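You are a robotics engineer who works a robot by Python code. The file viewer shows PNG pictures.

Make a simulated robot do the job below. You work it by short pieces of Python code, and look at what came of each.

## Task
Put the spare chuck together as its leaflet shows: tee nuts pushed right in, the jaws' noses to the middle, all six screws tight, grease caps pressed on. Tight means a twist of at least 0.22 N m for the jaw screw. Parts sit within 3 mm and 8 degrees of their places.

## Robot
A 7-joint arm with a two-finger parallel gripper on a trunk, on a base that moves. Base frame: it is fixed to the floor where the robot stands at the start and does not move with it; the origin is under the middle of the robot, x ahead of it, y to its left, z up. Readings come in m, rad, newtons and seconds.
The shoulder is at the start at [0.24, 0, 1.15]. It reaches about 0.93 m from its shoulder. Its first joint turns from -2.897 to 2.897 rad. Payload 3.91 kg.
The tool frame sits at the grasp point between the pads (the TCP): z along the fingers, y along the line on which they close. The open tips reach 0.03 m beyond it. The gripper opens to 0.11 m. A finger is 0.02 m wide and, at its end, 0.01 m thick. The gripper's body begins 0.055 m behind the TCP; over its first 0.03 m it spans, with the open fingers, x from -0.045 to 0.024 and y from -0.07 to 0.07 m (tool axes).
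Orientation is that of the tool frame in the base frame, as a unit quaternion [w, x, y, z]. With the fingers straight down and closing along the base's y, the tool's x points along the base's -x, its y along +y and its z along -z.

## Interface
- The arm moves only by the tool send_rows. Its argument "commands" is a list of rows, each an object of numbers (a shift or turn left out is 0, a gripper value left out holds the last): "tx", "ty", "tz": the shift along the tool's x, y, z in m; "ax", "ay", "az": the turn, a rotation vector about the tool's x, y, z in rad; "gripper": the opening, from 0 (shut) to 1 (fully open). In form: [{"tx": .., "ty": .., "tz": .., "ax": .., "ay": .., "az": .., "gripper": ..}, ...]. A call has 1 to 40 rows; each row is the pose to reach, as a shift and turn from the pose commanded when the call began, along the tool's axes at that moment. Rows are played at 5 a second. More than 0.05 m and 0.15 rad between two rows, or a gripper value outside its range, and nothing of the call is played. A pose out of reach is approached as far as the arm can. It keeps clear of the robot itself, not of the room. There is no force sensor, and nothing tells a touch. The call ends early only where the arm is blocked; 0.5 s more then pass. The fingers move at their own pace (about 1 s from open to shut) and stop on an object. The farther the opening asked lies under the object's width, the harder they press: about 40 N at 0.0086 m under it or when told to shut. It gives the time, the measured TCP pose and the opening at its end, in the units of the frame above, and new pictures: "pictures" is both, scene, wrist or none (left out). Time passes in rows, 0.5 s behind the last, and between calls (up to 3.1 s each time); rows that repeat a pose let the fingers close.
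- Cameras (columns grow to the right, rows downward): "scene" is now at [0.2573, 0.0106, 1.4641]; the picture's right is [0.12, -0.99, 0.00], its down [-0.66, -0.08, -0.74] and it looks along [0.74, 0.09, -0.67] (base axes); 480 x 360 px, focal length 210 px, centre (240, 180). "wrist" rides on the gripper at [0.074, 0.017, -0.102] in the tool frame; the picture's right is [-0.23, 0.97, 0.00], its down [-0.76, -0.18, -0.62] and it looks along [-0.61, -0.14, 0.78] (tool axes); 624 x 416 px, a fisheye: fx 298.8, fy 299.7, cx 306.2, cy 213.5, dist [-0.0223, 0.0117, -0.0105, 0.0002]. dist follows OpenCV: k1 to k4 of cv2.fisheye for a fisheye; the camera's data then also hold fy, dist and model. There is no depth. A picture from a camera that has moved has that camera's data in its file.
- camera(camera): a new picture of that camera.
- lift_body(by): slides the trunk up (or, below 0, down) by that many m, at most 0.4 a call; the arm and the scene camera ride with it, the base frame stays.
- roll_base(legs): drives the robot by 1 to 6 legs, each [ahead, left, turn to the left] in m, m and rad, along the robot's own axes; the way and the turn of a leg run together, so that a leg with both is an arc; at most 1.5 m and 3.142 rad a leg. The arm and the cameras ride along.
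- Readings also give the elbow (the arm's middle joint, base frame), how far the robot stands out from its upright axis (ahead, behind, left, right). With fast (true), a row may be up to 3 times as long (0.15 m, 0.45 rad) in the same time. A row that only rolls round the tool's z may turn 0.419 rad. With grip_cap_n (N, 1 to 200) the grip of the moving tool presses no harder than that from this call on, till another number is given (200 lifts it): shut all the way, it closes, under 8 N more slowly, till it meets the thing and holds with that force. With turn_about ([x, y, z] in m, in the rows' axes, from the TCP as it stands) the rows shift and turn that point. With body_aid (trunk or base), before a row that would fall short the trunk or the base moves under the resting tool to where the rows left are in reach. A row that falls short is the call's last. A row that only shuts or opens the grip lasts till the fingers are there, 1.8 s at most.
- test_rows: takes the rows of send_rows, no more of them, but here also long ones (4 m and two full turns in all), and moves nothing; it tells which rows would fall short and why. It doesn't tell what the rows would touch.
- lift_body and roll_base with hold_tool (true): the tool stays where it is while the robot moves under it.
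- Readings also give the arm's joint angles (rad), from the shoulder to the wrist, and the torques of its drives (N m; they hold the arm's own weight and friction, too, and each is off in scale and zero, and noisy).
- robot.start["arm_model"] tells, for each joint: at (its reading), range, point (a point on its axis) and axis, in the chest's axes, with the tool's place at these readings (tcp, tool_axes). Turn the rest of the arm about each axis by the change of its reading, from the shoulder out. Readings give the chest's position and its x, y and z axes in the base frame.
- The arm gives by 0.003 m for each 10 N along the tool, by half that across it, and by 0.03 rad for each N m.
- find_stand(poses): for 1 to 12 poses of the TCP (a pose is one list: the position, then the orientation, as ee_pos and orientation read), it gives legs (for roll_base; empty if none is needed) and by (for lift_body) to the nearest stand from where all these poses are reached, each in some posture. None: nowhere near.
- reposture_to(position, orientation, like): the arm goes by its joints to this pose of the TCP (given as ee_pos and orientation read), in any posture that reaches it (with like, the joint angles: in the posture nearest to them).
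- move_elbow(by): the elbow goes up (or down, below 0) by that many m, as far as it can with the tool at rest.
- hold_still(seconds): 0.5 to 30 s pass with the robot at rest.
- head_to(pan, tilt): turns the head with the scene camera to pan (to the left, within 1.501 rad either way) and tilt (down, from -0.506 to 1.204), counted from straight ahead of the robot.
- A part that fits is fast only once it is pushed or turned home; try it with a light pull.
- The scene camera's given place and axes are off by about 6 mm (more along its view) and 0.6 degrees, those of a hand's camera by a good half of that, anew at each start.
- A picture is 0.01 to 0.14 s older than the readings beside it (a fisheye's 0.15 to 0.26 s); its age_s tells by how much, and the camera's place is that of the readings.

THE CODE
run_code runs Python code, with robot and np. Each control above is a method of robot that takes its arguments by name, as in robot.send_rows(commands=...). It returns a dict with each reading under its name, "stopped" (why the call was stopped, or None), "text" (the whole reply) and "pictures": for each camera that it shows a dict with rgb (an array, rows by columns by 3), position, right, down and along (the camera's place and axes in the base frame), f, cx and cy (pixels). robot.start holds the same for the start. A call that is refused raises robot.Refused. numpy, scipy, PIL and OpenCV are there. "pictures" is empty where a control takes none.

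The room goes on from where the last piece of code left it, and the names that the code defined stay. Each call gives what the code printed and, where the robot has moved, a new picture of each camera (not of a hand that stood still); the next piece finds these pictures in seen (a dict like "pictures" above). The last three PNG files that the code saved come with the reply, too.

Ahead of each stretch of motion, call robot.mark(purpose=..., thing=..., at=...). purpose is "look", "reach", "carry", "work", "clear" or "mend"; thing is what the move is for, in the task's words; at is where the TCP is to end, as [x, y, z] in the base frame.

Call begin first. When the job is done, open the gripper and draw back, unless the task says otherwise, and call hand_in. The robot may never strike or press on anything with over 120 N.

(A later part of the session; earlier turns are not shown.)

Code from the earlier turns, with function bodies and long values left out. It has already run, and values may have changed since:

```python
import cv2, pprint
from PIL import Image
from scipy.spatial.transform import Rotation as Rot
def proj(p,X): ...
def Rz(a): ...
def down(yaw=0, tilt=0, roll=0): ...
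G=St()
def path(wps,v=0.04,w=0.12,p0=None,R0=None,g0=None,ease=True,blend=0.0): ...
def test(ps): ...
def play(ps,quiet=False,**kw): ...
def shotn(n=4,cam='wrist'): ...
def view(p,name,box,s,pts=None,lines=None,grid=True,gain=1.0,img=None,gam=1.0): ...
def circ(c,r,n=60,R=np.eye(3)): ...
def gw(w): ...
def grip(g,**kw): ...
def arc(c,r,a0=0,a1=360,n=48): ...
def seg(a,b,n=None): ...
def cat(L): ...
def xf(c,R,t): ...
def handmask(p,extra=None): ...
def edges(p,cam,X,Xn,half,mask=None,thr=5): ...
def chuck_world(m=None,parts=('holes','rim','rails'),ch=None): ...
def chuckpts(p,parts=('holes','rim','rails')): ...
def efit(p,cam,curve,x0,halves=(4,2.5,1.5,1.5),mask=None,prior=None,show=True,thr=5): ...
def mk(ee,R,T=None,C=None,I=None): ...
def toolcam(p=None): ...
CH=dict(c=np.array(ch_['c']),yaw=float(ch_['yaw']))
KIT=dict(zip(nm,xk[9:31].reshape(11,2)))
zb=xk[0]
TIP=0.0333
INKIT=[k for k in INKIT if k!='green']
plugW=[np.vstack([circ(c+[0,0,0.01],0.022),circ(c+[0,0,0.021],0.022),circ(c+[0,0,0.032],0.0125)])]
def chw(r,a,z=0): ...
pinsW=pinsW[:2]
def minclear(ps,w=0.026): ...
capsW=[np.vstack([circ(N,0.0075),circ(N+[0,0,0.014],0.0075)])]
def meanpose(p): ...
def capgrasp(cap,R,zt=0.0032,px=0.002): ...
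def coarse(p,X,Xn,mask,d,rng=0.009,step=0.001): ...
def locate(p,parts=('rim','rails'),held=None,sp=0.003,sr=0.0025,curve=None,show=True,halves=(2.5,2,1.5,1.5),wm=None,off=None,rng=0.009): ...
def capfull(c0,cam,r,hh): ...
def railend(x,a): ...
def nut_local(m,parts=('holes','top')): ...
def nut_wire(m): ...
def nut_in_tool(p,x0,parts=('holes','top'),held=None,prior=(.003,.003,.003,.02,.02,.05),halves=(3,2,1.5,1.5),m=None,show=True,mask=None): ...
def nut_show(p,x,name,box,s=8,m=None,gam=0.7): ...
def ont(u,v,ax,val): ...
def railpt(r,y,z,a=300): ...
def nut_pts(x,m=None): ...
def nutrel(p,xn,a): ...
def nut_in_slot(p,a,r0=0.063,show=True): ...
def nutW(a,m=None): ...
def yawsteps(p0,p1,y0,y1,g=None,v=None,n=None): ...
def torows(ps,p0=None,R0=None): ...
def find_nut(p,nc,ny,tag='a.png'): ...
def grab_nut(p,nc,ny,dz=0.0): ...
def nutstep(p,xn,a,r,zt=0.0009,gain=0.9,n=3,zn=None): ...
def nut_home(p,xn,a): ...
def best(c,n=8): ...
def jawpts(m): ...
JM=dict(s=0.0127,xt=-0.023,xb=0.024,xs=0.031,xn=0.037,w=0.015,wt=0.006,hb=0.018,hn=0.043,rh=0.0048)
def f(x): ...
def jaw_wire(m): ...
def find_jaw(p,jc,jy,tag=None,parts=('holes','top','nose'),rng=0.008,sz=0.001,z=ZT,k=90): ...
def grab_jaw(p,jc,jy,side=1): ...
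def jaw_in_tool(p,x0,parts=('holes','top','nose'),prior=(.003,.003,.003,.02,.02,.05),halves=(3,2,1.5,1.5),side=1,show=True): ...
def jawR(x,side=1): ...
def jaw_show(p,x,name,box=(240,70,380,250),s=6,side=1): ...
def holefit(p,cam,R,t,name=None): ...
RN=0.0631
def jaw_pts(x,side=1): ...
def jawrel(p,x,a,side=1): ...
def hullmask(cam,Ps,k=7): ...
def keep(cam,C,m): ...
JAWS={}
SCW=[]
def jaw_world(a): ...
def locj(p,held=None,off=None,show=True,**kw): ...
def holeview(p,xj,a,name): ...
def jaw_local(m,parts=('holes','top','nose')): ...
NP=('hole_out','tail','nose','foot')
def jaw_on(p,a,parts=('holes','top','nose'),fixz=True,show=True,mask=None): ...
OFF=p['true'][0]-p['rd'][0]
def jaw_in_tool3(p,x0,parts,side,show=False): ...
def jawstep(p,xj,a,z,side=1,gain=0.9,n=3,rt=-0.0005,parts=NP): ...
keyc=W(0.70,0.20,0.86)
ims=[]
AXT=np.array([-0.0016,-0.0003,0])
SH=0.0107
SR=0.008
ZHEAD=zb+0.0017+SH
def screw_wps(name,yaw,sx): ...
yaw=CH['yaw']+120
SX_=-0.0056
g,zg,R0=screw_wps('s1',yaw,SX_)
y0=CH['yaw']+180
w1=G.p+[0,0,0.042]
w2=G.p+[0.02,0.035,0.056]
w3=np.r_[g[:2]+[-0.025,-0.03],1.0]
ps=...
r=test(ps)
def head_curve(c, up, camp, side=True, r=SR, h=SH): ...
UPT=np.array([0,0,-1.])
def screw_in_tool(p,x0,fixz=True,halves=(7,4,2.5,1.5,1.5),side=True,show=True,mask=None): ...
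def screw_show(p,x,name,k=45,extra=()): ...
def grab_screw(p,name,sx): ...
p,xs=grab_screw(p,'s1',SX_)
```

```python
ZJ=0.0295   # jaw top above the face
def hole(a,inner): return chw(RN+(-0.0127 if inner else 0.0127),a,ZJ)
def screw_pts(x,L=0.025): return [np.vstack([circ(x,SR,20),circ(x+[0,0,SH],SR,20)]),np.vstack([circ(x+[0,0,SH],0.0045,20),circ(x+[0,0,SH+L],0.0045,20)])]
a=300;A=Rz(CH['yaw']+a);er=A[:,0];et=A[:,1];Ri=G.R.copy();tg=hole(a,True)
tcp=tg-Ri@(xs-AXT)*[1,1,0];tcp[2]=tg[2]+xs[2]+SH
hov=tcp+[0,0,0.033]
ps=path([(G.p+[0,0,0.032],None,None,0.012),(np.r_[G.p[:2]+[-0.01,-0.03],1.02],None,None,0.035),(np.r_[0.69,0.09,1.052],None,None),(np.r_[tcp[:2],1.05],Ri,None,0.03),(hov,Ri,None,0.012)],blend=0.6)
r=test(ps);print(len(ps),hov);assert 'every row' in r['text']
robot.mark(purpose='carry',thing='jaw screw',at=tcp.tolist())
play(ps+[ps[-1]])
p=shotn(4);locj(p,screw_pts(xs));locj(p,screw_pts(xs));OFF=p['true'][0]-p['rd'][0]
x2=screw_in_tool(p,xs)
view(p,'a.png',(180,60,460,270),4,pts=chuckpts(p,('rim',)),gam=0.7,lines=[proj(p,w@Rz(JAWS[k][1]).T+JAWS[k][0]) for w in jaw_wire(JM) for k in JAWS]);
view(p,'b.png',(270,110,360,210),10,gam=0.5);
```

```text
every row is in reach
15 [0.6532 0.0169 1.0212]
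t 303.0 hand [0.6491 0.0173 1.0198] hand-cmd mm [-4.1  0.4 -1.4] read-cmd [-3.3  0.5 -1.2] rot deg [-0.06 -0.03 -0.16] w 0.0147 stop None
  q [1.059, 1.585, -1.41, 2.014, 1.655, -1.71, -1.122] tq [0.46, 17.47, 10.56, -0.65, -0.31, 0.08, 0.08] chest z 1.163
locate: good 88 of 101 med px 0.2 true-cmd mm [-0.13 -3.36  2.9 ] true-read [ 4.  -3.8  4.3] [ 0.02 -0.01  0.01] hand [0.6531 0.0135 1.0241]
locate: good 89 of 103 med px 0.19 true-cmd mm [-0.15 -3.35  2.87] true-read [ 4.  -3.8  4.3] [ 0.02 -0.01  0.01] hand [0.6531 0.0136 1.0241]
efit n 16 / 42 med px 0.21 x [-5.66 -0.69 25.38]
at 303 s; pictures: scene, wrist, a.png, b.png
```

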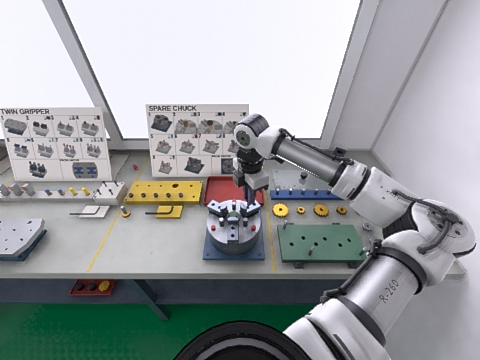

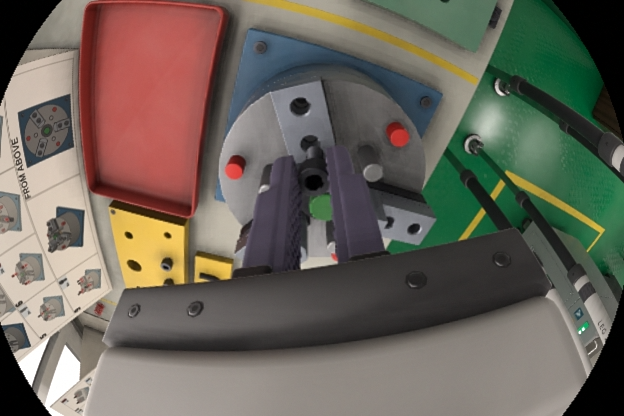

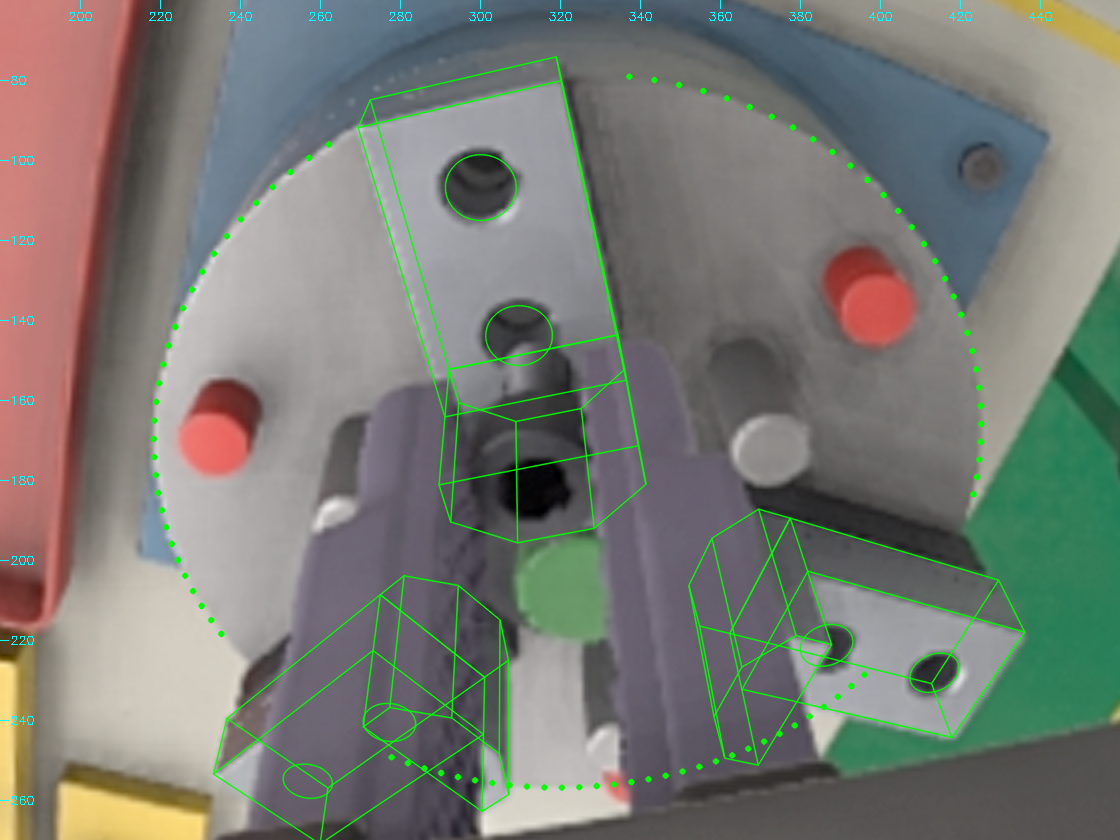

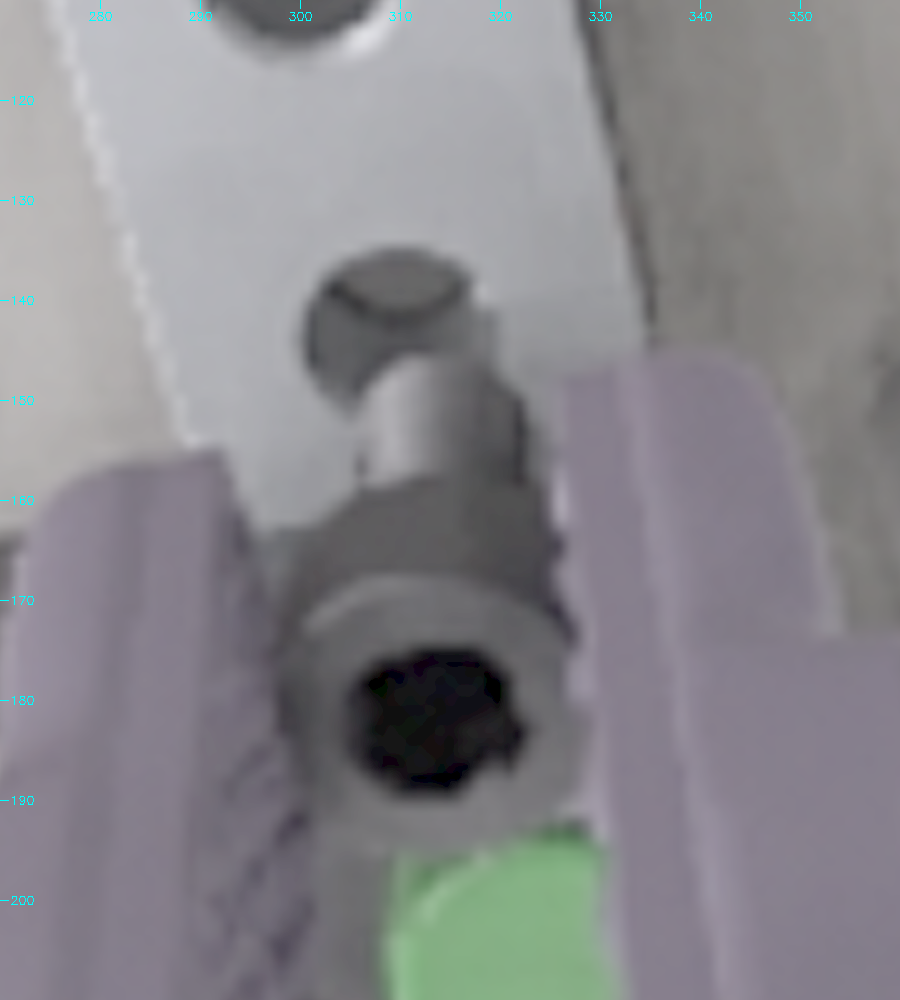

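```python
T=toolcam()
def shank_curve(x,L,r):
    c=x+[0,0,SH];d=T['position']-c;d[2]=0;d/=np.linalg.norm(d);B=np.stack([d,np.cross(UPT,d),UPT],1)
    return xf(cat([arc([0,0,-L],r,-70,70,14),seg([0,r,-L*0.95],[0,r,-L*0.5],6),seg([0,-r,-L*0.95],[0,-r,-L*0.5],6)]),B,c)
xx=efit(p,T,lambda x:shank_curve(np.r_[xs[0],x[2],xs[2]],x[0],x[1]),[0.02,0.0043,xs[1]],halves=(3,2,1.5),thr=2,prior=[.01,.001,.001])
def jaw_curves(a,cam,held=None):
    c,y=JAWS[a];inside=(Rz(y).T@(cam['position']-c))[0]>JM['xb']
    C=xf(jaw_local(JM,('holes','top')),Rz(y),c);N=xf(jaw_local(JM,('nose',)),Rz(y),c)
    others=[P for k in JAWS if k!=a for P in jaw_world(k)]
    C=keep(cam,C,hullmask(cam,others+SCW+plugW+([jaw_world(a)[0]] if inside else []),5));N=keep(cam,N,hullmask(cam,others+SCW,5))
    return cat([C,N])
def locs(p,held=None,off=None,show=True,a=None,**kw):
    if 'true' in p and 'score' in p: cam=mk(*p['true'])
    else: cam=mk(p['rd'][0]+(0 if off is None else off),p['rd'][1])
    JWs=[P for a_ in JAWS for P in jaw_world(a_)]+SCW
    C=[keep(cam,chuck_world(parts=('rim',)),hullmask(cam,plugW+pinsW+capsW+JWs,9))]
    caps=cat([arc(chw(0.0708,an,0.0135),0.00688,0,345,24) for an in(0,120,240)]);C.append(keep(cam,caps,hullmask(cam,plugW+pinsW+JWs,7)))
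    C+=[jaw_curves(k,cam) for k in JAWS]
    return locate(p,held=held,curve=cat(C),off=off,show=show,**kw)
SL=xx[0];locs(p,screw_pts(xs,SL));print('jaw',jaw_on(p,300,('holes','top'),mask=handmask(p,screw_pts(xs,SL)))*1e3);jaw_on(p,180,('holes','top'),mask=handmask(p,screw_pts(xs,SL)))
h,R=p['true'];print('tip - hole',A.T@(h+R@(xs+[0,0,SH+SL])-tg)*1e3)
view(p,'b.png',(260,70,360,210),7,gam=0.5,pts=proj(T,shank_curve(np.r_[xs[0],xx[2],xs[2]],xx[0],xx[1])[0]),lines=[proj(p,w@Rz(JAWS[300][1]).T+JAWS[300][0]) for w in jaw_wire(JM)]);
```

```text
efit n 24 / 26 med px 0.16 x [20.26  4.97 -0.08]
locate: good 156 of 214 med px 0.29 true-cmd mm [-0.38 -3.17  2.2 ] true-read [ 3.8 -3.6  3.6] [ 0.   -0.09  0.03] hand [0.6528 0.0137 1.0234]
efit n 70 / 86 med px 0.3 x [ 0.12  0.03 -0.08  0.  ]
jaw [ 0.1171  0.0294 -0.0784  0.    ]
efit n 41 / 86 med px 0.2 x [ 0.37 -0.25 -0.02  0.  ]
tip - hole [ 0.6876 -1.9861 14.9216]
at 303 s; pictures: b.png
```

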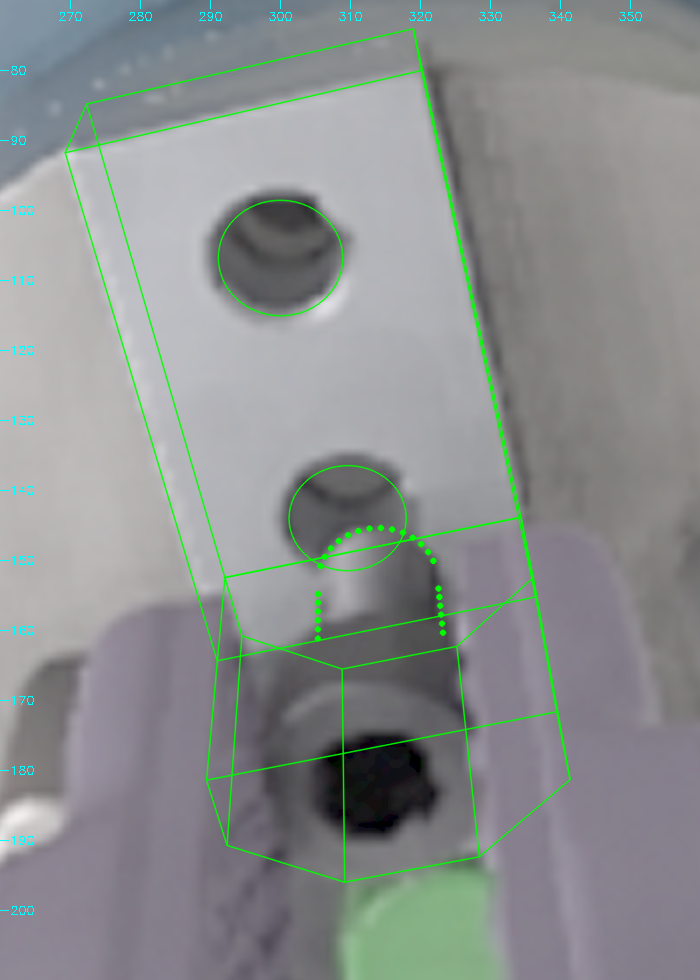

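```python
SL=0.021;xs[1]=-0.0003
def srel(p,xs,tg,a,lab=''):
    h,R=p['true'];A=Rz(CH['yaw']+a);e=A.T@(h+R@(xs+[0,0,SH+SL])-tg);print(lab,'tip-hole (r,y,z) mm',np.round(e*1e3,2));return e
def sstep(p,xs,tg,a,z,gain=0.9,n=3,step=0.004):
    A=Rz(CH['yaw']+a);h,R=p['true'];e=A.T@(h+R@(xs+[0,0,SH+SL])-tg);d=A@np.array([-gain*e[0],-gain*e[1],z-e[2]]);k=max(1,int(np.ceil(abs(d[2])/step)));p0=G.p.copy()
    rr=play([(p0+np.r_[d[:2],d[2]*min(1,(i+1)/k)],G.R,G.g) for i in range(k+1)],quiet=True)
    p=shotn(n);locs(p,screw_pts(xs,SL),off=OFF,show=False);p['lag']=p['true'][0]-G.p
    print('want',round(z*1e3,1),'lag',np.round(A.T@p['lag']*1e3,1),'read lag z',round((rr['ee_pos'][2]-G.p[2])*1e3,1),'tq',rr['joint torques'],rr['stopped'],'score',p['score']);p['e']=srel(p,xs,tg,a);return p
srel(p,xs,tg,a);OFF=p['true'][0]-p['rd'][0]
p=sstep(p,xs,tg,a,0.006,gain=1.0)
p=sstep(p,xs,tg,a,0.0015)
view(p,'b.png',(260,70,360,210),7,gam=0.5);
```

```text
tip-hole (r,y,z) mm [ 0.69 -2.38 14.19]
want 6.0 lag [ 2.5 -0.3  0.3] read lag z -1.5 tq [0.98, 16.83, 10.47, -0.81, -0.29, 0.02, 0.03] None score 152
 tip-hole (r,y,z) mm [0.35 2.12 4.14]
want 1.5 lag [ 2.9  1.2 -0.2] read lag z -0.2 tq [1.04, 16.74, 10.38, -0.51, -0.25, 0.1, 0.03] None score 141
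 tip-hole (r,y,z) mm [0.51 1.73 0.95]
at 304 s; pictures: scene, wrist, b.png
```

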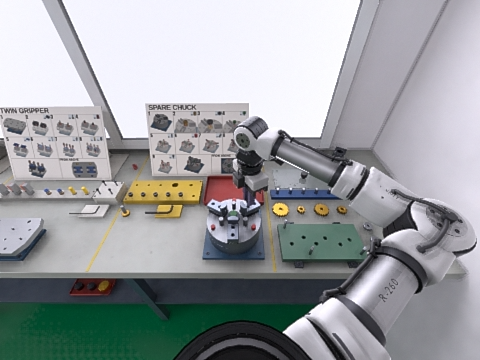

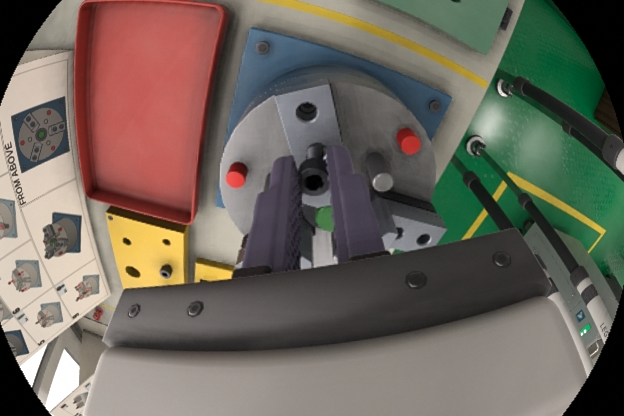

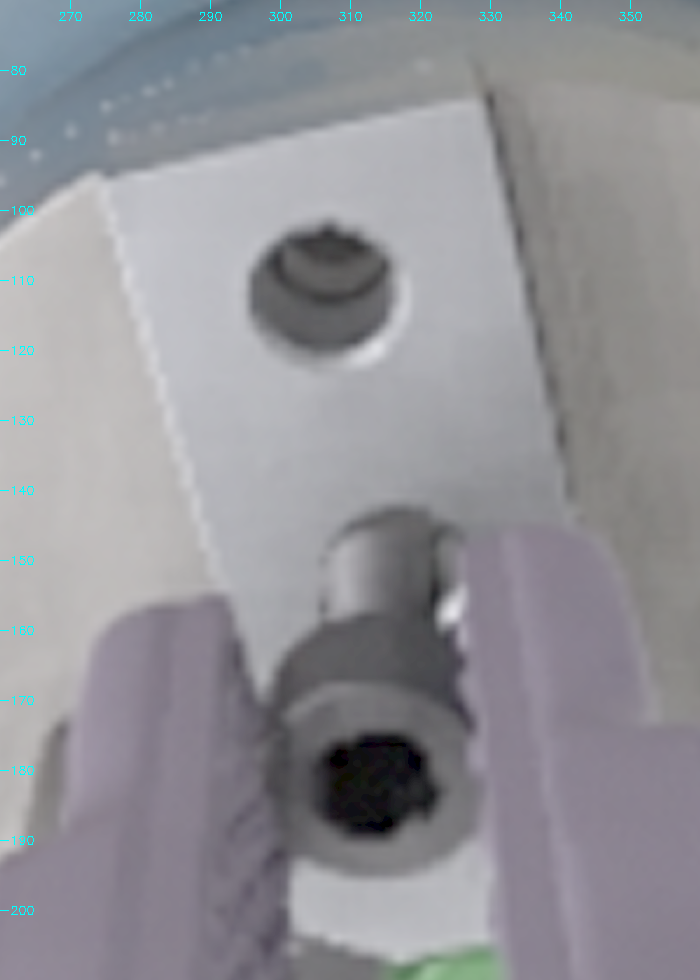

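```python
p=sstep(p,xs,tg,a,-0.0008,gain=0.8)
if np.hypot(*p['e'][:2])<0.0012: p=sstep(p,xs,tg,a,-0.007,gain=0.6)
view(p,'b.png',(260,70,360,210),7,gam=0.5);
```

```text
want -0.8 lag [ 2.5  0.8 -1.6] read lag z 1.4 tq [1.02, 16.46, 10.33, -0.83, -0.24, 0.02, 0.01] None score 140
 tip-hole (r,y,z) mm [-0.44 -0.1  -2.21]
want -7.0 lag [2.1 0.5 0.7] read lag z 0.0 tq [0.8, 16.78, 10.33, -0.66, -0.25, -0.1, 0.09] None score 134
 tip-hole (r,y,z) mm [-0.5  -0.42 -4.65]
at 306 s; pictures: scene, wrist, b.png
```

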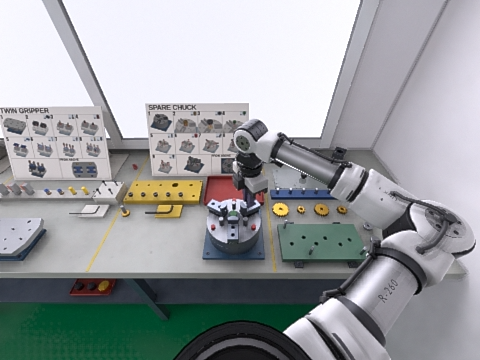

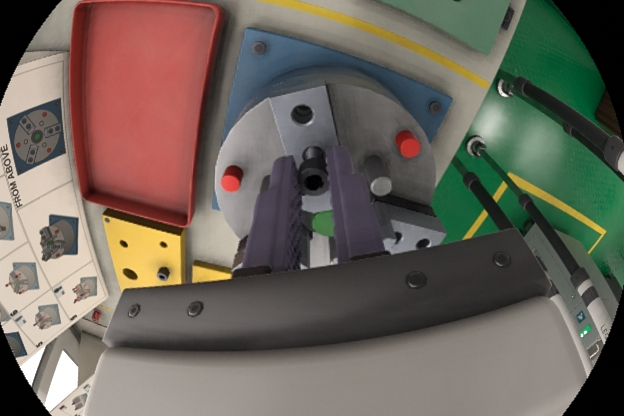

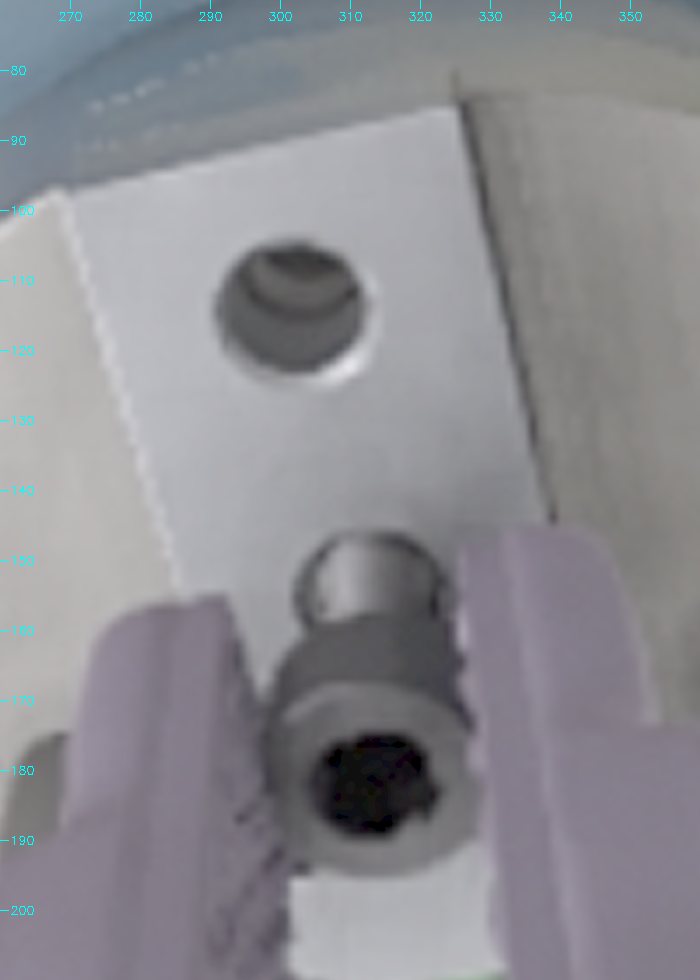

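```python
for z in(-0.0125,-0.0155,-0.0185,-0.021):
    p=sstep(p,xs,tg,a,z,gain=0.5)
    tq=G.last['joint torques']
    if tq[1]+tq[2]<25.0 or p['lag'][2]>0.003: print('contact');break
x2=screw_in_tool(p,xs)
view(p,'b.png',(260,70,360,210),7,gam=0.5);
```

```text
locate: good 106 of 157 med px 0.38 true-cmd mm [ 1.15 -1.49 -0.56] true-read [ 0.1  1.1 -4.4] [-0.08 -0.01  0.07] hand [0.6533 0.0157 0.9955]
want -12.5 lag [ 1.9 -0.1 -0.6] read lag z 0.8 tq [0.36, 17.19, 10.07, -1.04, -0.32, -0.3, 0.07] None score 106
 tip-hole (r,y,z) mm [ -0.46  -0.91 -13.79]
locate: good 92 of 155 med px 0.4 true-cmd mm [ 0.93 -1.65  0.43] true-read [-0.7  2.2 -3. ] [-0.08 -0.02  0.03] hand [0.6536 0.0156 0.9947]
want -15.5 lag [ 1.9 -0.4  0.4] read lag z 2.0 tq [0.47, 16.53, 10.2, -1.02, -0.38, -0.01, 0.04] None score 92
 tip-hole (r,y,z) mm [ -0.31  -0.82 -14.5 ]
locate: good 87 of 161 med px 0.48 true-cmd mm [ 1.03 -1.74  2.54] true-read [ 0.2  1.6 -4.2] [-0.1  -0.01  0.1 ] hand [0.6541 0.0157 0.9929]
want -18.5 lag [ 2.  -0.3  2.5] read lag z 3.8 tq [1.17, 14.56, 7.66, 0.16, 0.07, -0.25, 0.09] None score 87
 tip-hole (r,y,z) mm [  0.2   -0.05 -16.4 ]
contact
efit n 15 / 42 med px 0.39 x [-5.75 -0.68 25.38]
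at 308 s; pictures: scene, wrist, b.png
```

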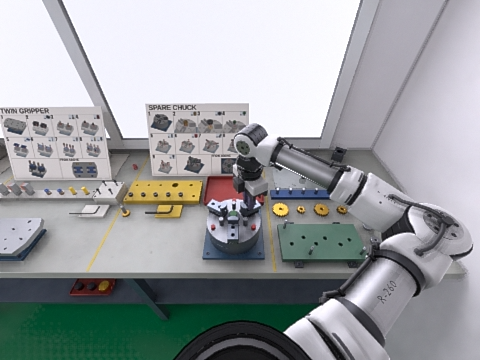

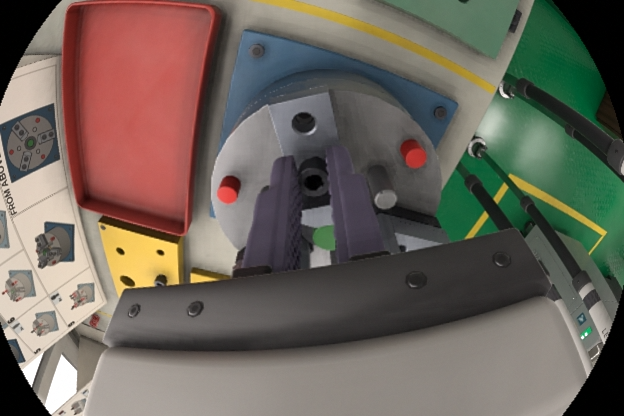

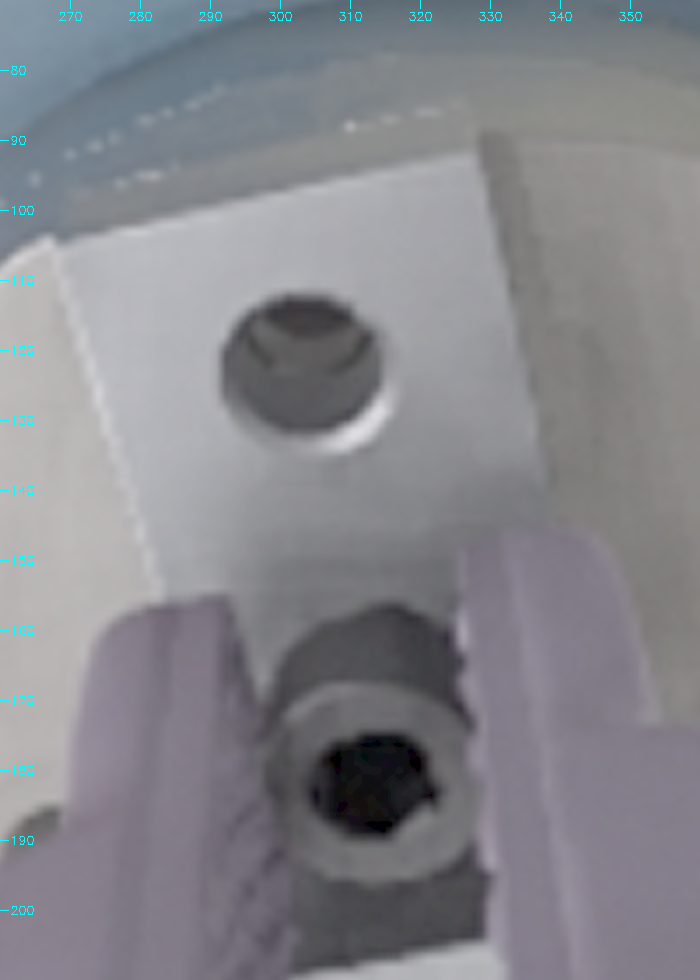

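```python
locj(p,screw_pts(xs,SL));m_=handmask(p,screw_pts(xs,SL))
jaw_on(p,300,('holes','top'),mask=m_);jaw_on(p,300,('holes','top'),mask=m_,fixz=False);srel(p,xs,tg,a)
view(p,'a.png',(180,60,460,270),4,pts=chuckpts(p,('rim',)),gam=0.7,lines=[proj(p,w@Rz(JAWS[k][1]).T+JAWS[k][0]) for w in jaw_wire(JM) for k in JAWS]);
print(G.last['text'])
```

```text
locate: good 86 of 99 med px 0.2 true-cmd mm [ 1.01 -2.42  2.36] true-read [ 4.  -2.7 -0.8] [ 0.01 -0.01 -0.  ] hand [0.6541 0.015  0.9927]
efit n 49 / 86 med px 0.2 x [ 0.71 -0.83  0.06  0.  ]
efit n 49 / 86 med px 0.11 x [ 1.09 -0.91 -0.08  1.2 ]
 tip-hole (r,y,z) mm [  0.61  -0.42 -16.58]
time: 307.6
ee_pos: [0.6503, 0.0173, 0.9941]
orientation: [-0.002, 0.907, -0.42, 0.003]
grip_width: 0.0147
joint angles: [1.066, 1.566, -1.463, 2.023, 1.609, -1.669, -1.124]
joint torques: [1.17, 14.56, 7.66, 0.16, 0.07, -0.25, 0.09]
elbow: [0.4721, -0.2935, 1.1624]
joints allow a turn about the tool's z of: [4.189, -1.745]
trunk travel left (down, up): [-0.674, 0.009]
robot x, y, heading: [-0.0216, -0.0865, 0.188]
stands out: [0.74, 0.34, 0.34, 0.366]
chest position: [0.1142, -0.0604, 1.159]
chest axes: [[0.9819, 0.1892, 0.0005], [-0.1892, 0.9819, 0.0], [-0.0005, -0.0001, 1.0]]
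head pan, tilt: [0.0, 0.757]
at 308 s; pictures: a.png
```

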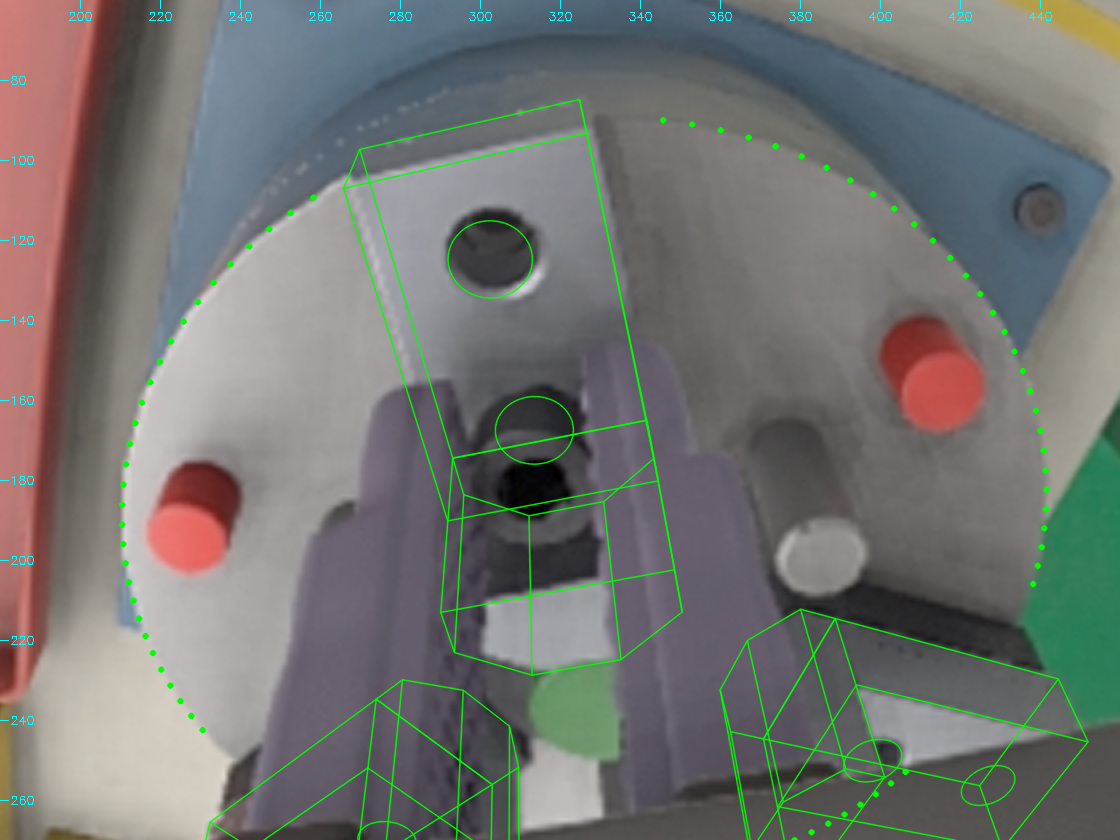

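```python
yaw0=CH['yaw']+120
Cs=G.p+G.R@(xs-AXT)*[1,1,0]-er*0.0008+et*0.0004
def spose(phi,z,sx,g,C=None,y0=None):
    R=down((yaw0 if y0 is None else y0)-phi);C=Cs if C is None else C;q=C-R@(np.array([sx,-0.0003,0])-AXT);return (np.array([q[0],q[1],z]),R,g)
robot.mark(purpose='work',thing='jaw screw',at=G.p.tolist())
z=G.p[2]
play([spose(ph,z,xs[0],0.0) for ph in(5,11,16,16)])
def slook(name='b.png',held=True,n=4):
    p=shotn(n);locj(p,screw_pts(xs,0.005) if held else None,off=OFF*[1,1,0]);m_=handmask(p,screw_pts(xs,0.005))
    jaw_on(p,a,('holes','top'),mask=m_);u,v=proj(p,tg+[0,0,0.012]).round()
    view(p,name,(u-60,v-80,u+60,v+60),7,gam=0.5);return p
p=slook();x2=screw_in_tool(p,xs);srel(p,x2,tg,a)
```

```text
t 308.7 hand [0.6503 0.0194 0.9904] hand-cmd mm [-1.6  1.7  0.1] read-cmd [-1.4  0.2  2.4] rot deg [-0.17 -0.26 -0.12] w 0.0147 stop None
  q [1.063, 1.599, -1.459, 2.019, 1.641, -1.66, -0.843] tq [1.02, 16.33, 10.4, -0.91, -0.25, -0.02, 0.07] chest z 1.1494
locate: good 49 of 72 med px 0.3 true-cmd mm [ 0.62 -1.88 -1.38] true-read [-1.6  0.1 -1.5] [ 0.01 -0.01  0.03] hand [0.6525 0.0158 0.9889]
efit n 33 / 86 med px 0.17 x [ 0.92  0.08 -0.88  0.  ]
efit n 17 / 42 med px 0.56 x [-5.51 -0.54 25.38]
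 tip-hole (r,y,z) mm [ -0.5    0.52 -20.32]
at 309 s; pictures: scene, wrist, b.png
```

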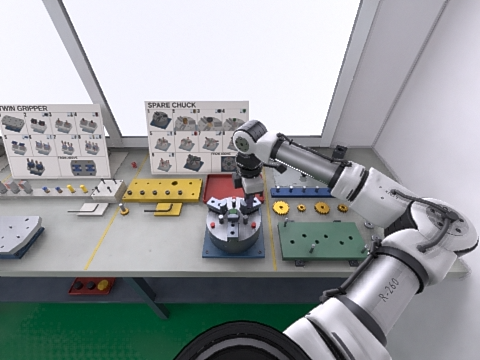

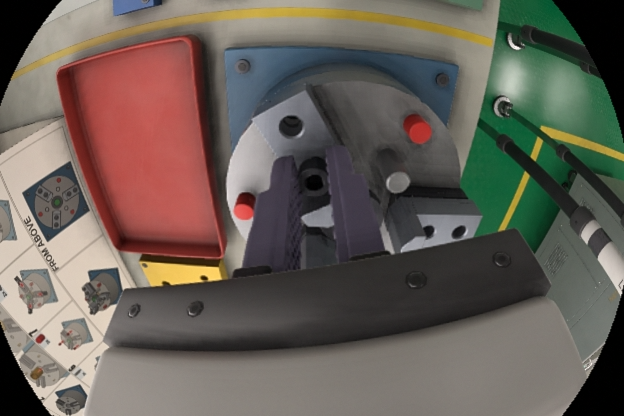

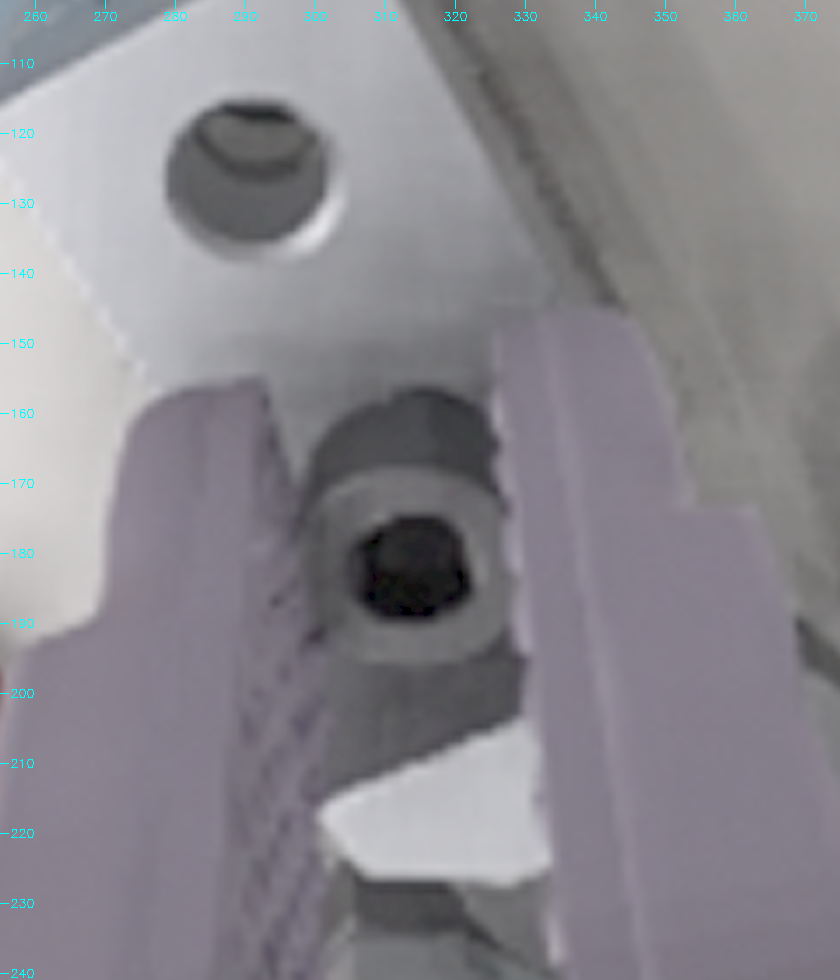

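```python
locs(p,screw_pts(xs,0.005));locs(p,screw_pts(xs,0.005));srel(p,x2,tg,a)
h,R=p['true'];c=h+R@x2
L=[proj(p,circ(hole(300,True),0.0064)),proj(p,circ(c-[0,0,SH],SR)),proj(p,circ(c,SR))]
view(p,'a.png',(180,60,500,270),4,pts=chuckpts(p,('rim',)),gam=0.7,lines=[proj(p,w@Rz(JAWS[k][1]).T+JAWS[k][0]) for w in jaw_wire(JM) for k in JAWS]);
q=G.pics[-2];print(q['id'],p['id'])
Image.fromarray(np.hstack([view(q,None,(290,145,340,205),12,gam=0.45),view(p,None,(290,145,340,205),12,gam=0.45),view(p,None,(290,145,340,205),12,gam=0.45,lines=L)])).save('b.png')
```

```text
locate: good 93 of 136 med px 0.39 true-cmd mm [ 0.54 -1.91 -1.47] true-read [ 2.1 -3.6 -1.6] [ 0.01 -0.06  0.12] hand [0.6524 0.0158 0.9888]
locate: good 93 of 136 med px 0.39 true-cmd mm [ 0.54 -1.91 -1.47] true-read [ 2.1 -3.6 -1.6] [ 0.01 -0.06  0.12] hand [0.6524 0.0158 0.9888]
 tip-hole (r,y,z) mm [ -0.49   0.47 -20.42]
173 174
at 309 s; pictures: a.png, b.png
```

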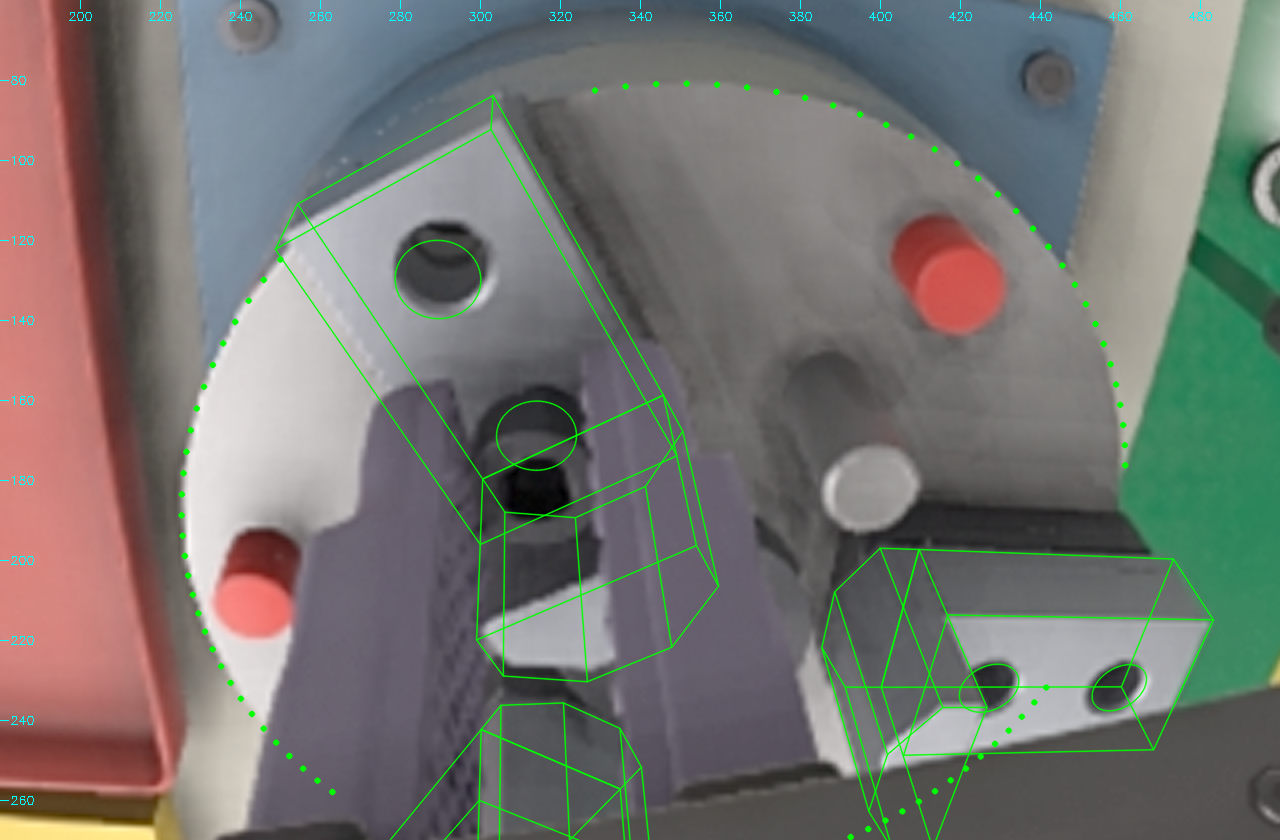

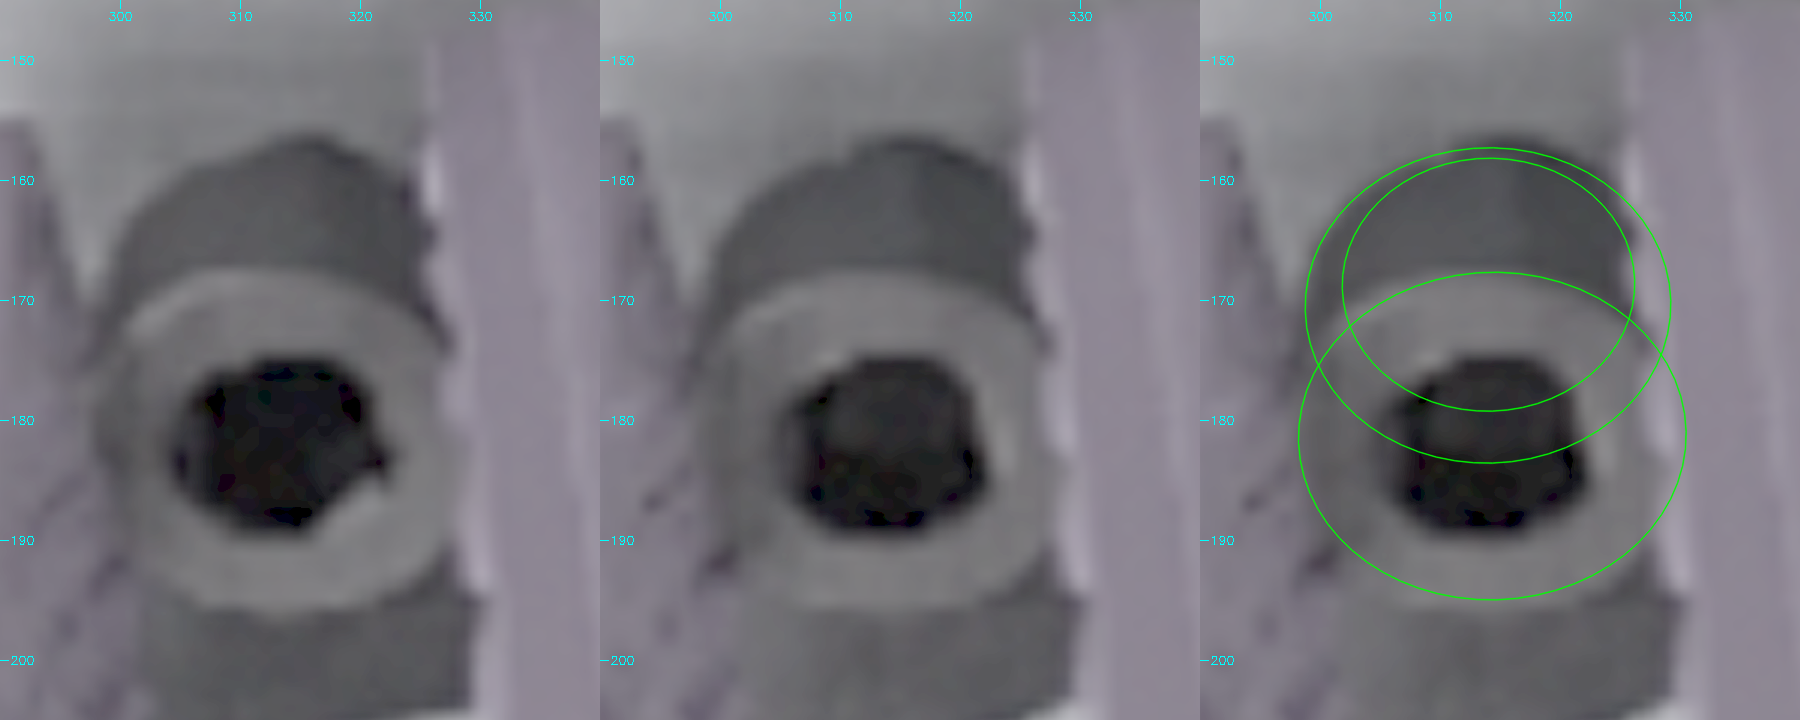

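```python
def jaw_full(p,a,held,x0=None,free=(0,1,2,5),show=True,name=None):
    A=Rz(CH['yaw']+a);C=jaw_local(JM,('hole_out','top','nose'));fr=list(free)
    def pose(y):
        x=np.zeros(6);x[fr]=y;return A@Rot.from_rotvec(x[3:]).as_matrix()@Rz(180),chw(RN,a,0.0124)+A@x[:3]
    y=efit(p,p,lambda y:xf(C,*pose(y)),np.zeros(len(fr)) if x0 is None else x0,halves=(4,3,2,1.5,1.5),mask=handmask(p,held),prior=np.array([.003,.003,.003,.03,.03,.03])[fr],show=show,thr=3)
    if name:
        R_,t_=pose(y);u,v=proj(p,t_+[0,0,0.02]).round();view(p,name,(u-70,v-75,u+70,v+95),6,gam=0.5,lines=[proj(p,w@R_.T+t_) for w in jaw_wire(JM)])
    return y
for i in range(167,175):
    q=G.pics[i];locj(q,screw_pts(xs,0.021 if i<171 else 0.005),show=False);h,R=q['true'];print(i,'tip',np.round(A.T@(h+R@(xs+[0,0,SH+SL])-tg)*1e3,2),'rd z',q['rd'][0][2].round(4),'true z',h[2].round(4))
    jaw_full(q,300,screw_pts(xs,0.021 if i<171 else 0.005),name='a.png' if i==174 else None)
jaw_full(q,300,screw_pts(xs,0.005),free=(0,1,2,3,4,5),name='b.png');
```

```text
167 tip [0.48 2.21 4.55] rd z 1.0126 true z 1.0138
efit n 59 / 102 med px 0.2 x [0.22 0.03 0.43 4.64]
168 tip [0.6  1.79 1.31] rd z 1.0102 true z 1.0106
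efit n 55 / 102 med px 0.19 x [0.25 0.02 0.79 0.41]
169 tip [-0.34 -0.07 -1.97] rd z 1.0078 true z 1.0073
efit n 57 / 102 med px 0.2 x [ 0.32 -0.04  0.74  0.52]
170 tip [-0.38 -0.32 -4.33] rd z 1.003 true z 1.0049
efit n 56 / 102 med px 0.19 x [0.35 0.06 0.74 2.02]
locate: good 74 of 99 med px 0.3 true-cmd mm [ 1.16 -2.15 -0.79] true-read [ 3.8 -3.1 -1. ] [ 0.03 -0.03  0.04] hand [0.6533 0.015  0.9952]
171 tip [ -0.03  -1.25 -14.01] rd z 0.9963 true z 0.9952
efit n 58 / 102 med px 0.2 x [ 0.75 -0.52  0.17 -0.11]
172 tip [  0.16  -1.06 -14.8 ] rd z 0.9941 true z 0.9944
efit n 56 / 102 med px 0.21 x [ 0.85 -0.42  0.01  3.3 ]
173 tip [  0.62  -0.42 -16.55] rd z 0.9935 true z 0.9927
efit n 58 / 102 med px 0.22 x [ 0.84 -0.84  0.33  0.38]
locate: good 47 of 72 med px 0.31 true-cmd mm [ 0.6  -1.87 -1.43] true-read [ 2.2 -3.5 -1.5] [ 0.01 -0.01  0.03] hand [0.6525 0.0158 0.9889]
174 tip [ -0.66   0.31 -20.37] rd z 0.9904 true z 0.9889
efit n 54 / 102 med px 0.18 x [  0.6   -1.05  -1.38 -20.74]
efit n 56 / 102 med px 0.14 x [  0.19  -0.64  -1.63  17.43  15.52 -21.93]
at 309 s; pictures: a.png, b.png
```

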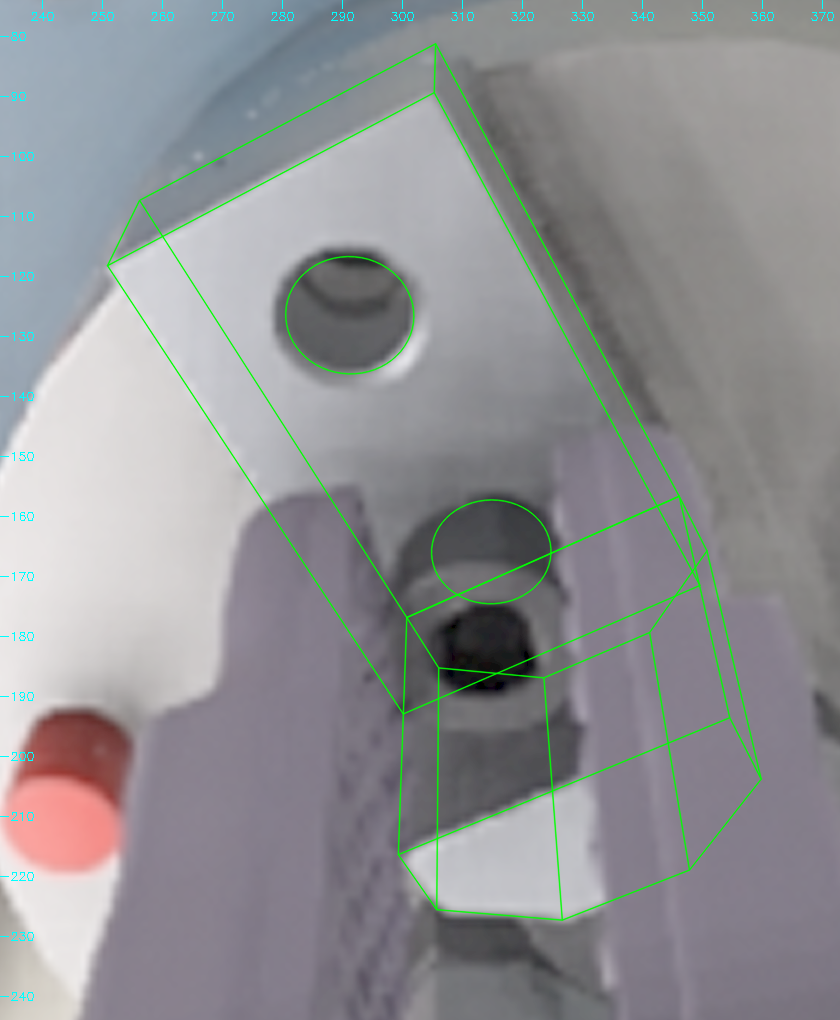

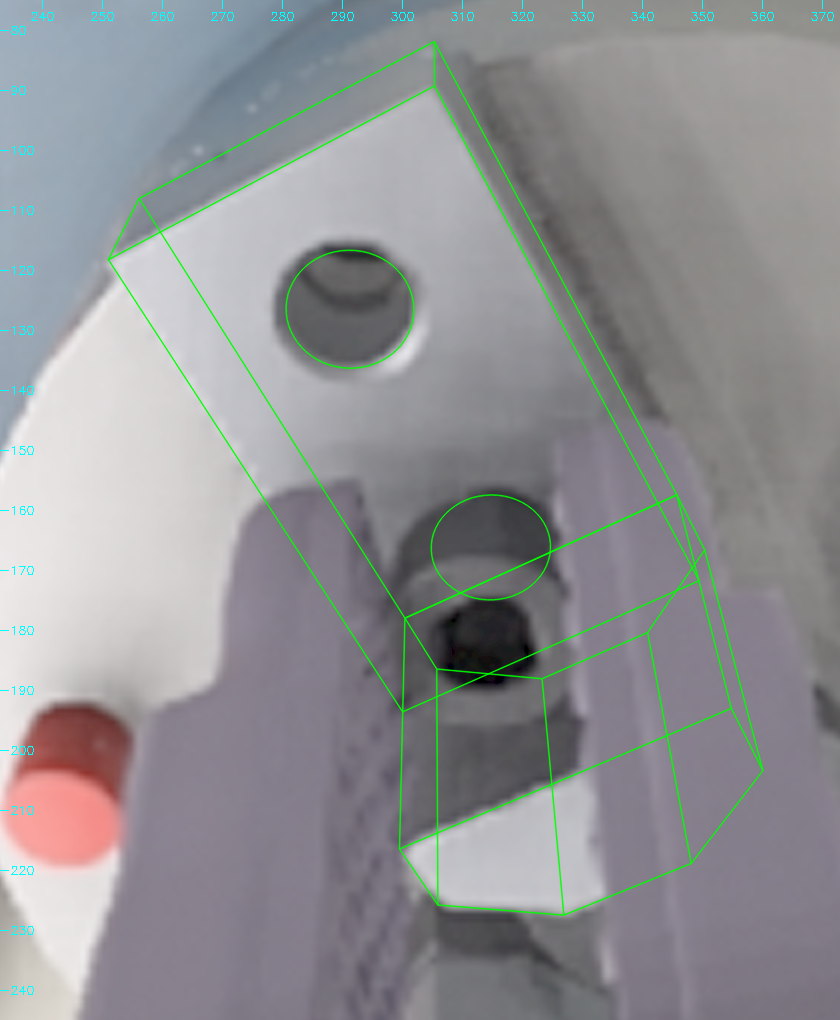

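```python
def head_height(p,a,inner,held=None,name=None,z0=0.003,show=False):
    """head's gap above the jaw, from the jaw's own edges and the head's top circle"""
    y=jaw_full(p,a,held,show=show);A=Rz(CH['yaw']+a);Rj=A@Rz(np.degrees(y[3]))@Rz(180);tj=chw(RN,a,0.0124)+A@y[:3]
    hc=tj+Rj@[0.0127 if inner else -0.0127,0,JM['hb']];d=p['position']-hc;d[2]=0;d/=np.linalg.norm(d);s=np.cross([0,0,1],d)
    best_=None
    for g0 in(z0-0.003,z0,z0+0.003):
        cv=lambda x:head_curve(hc+[0,0,SH+x[0]]+s*x[1],np.array([0,0,1.]),p['position'],side=False)
        x=efit(p,p,cv,[g0,0],halves=(3,2,1.5),mask=handmask(p),prior=[.01,.002],show=False,thr=3)
        X,Xn=cv(x);tg_,n,ok=edges(p,p,X,Xn,1.5,handmask(p),3);sc=(np.abs(((proj(p,X)-tg_)*n).sum(1))[ok]<0.5).sum()
        if best_ is None or sc>best_[0]: best_=(sc,x)
    sc,x=best_;print('jaw (r,y,z,yaw)',np.round(y*[1e3,1e3,1e3,57.3],2),'gap under head mm',round(x[0]*1e3,2),'side',round(x[1]*1e3,2),'score',sc)
    if name:
        c=hc+[0,0,SH+x[0]]+s*x[1];u,v=proj(p,c).round();view(p,name,(u-50,v-70,u+50,v+50),8,gam=0.5,lines=[proj(p,circ(c,SR)),proj(p,circ(c-[0,0,SH],SR))]+[proj(p,w@Rj.T+tj) for w in jaw_wire(JM)[3:4]])
    return x[0],y,hc
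for i in(172,173,174): head_height(G.pics[i],300,True,screw_pts(xs,0.005))
z-=0.003
play([spose(16,z,xs[0],0.0)]*2)
p=shotn(4);locj(p,screw_pts(xs,0.005),off=OFF*[1,1,0]);head_height(p,300,True,screw_pts(xs,0.005),'a.png');
```

```text
jaw (r,y,z,yaw) [ 0.85 -0.42  0.01  0.19] gap under head mm 7.88 side -0.56 score 7
jaw (r,y,z,yaw) [ 0.84 -0.84  0.33  0.02] gap under head mm 4.38 side 1.84 score 6
jaw (r,y,z,yaw) [ 0.6  -1.05 -1.38 -1.19] gap under head mm 5.01 side 0.91 score 7
t 309.1 hand [0.6496 0.0178 0.9903] hand-cmd mm [-2.3  0.1  3. ] read-cmd [-1.9 -0.2  5.3] rot deg [-0.04 -0.52 -0.15] w 0.0147 stop None
  q [1.068, 1.595, -1.459, 2.025, 1.635, -1.655, -0.843] tq [1.63, 15.04, 7.68, -0.71, -0.01, -0.7, 0.05] chest z 1.1497
locate: good 60 of 68 med px 0.2 true-cmd mm [ 0.73 -1.83  2.85] true-read [-0.8  1.7 -0.1] [0.   0.01 0.  ] hand [0.6526 0.0159 0.9902]
jaw (r,y,z,yaw) [ 0.53 -0.57  0.09 -0.6 ] gap under head mm 4.54 side 1.31 score 8
at 309 s; pictures: scene, wrist, a.png
```

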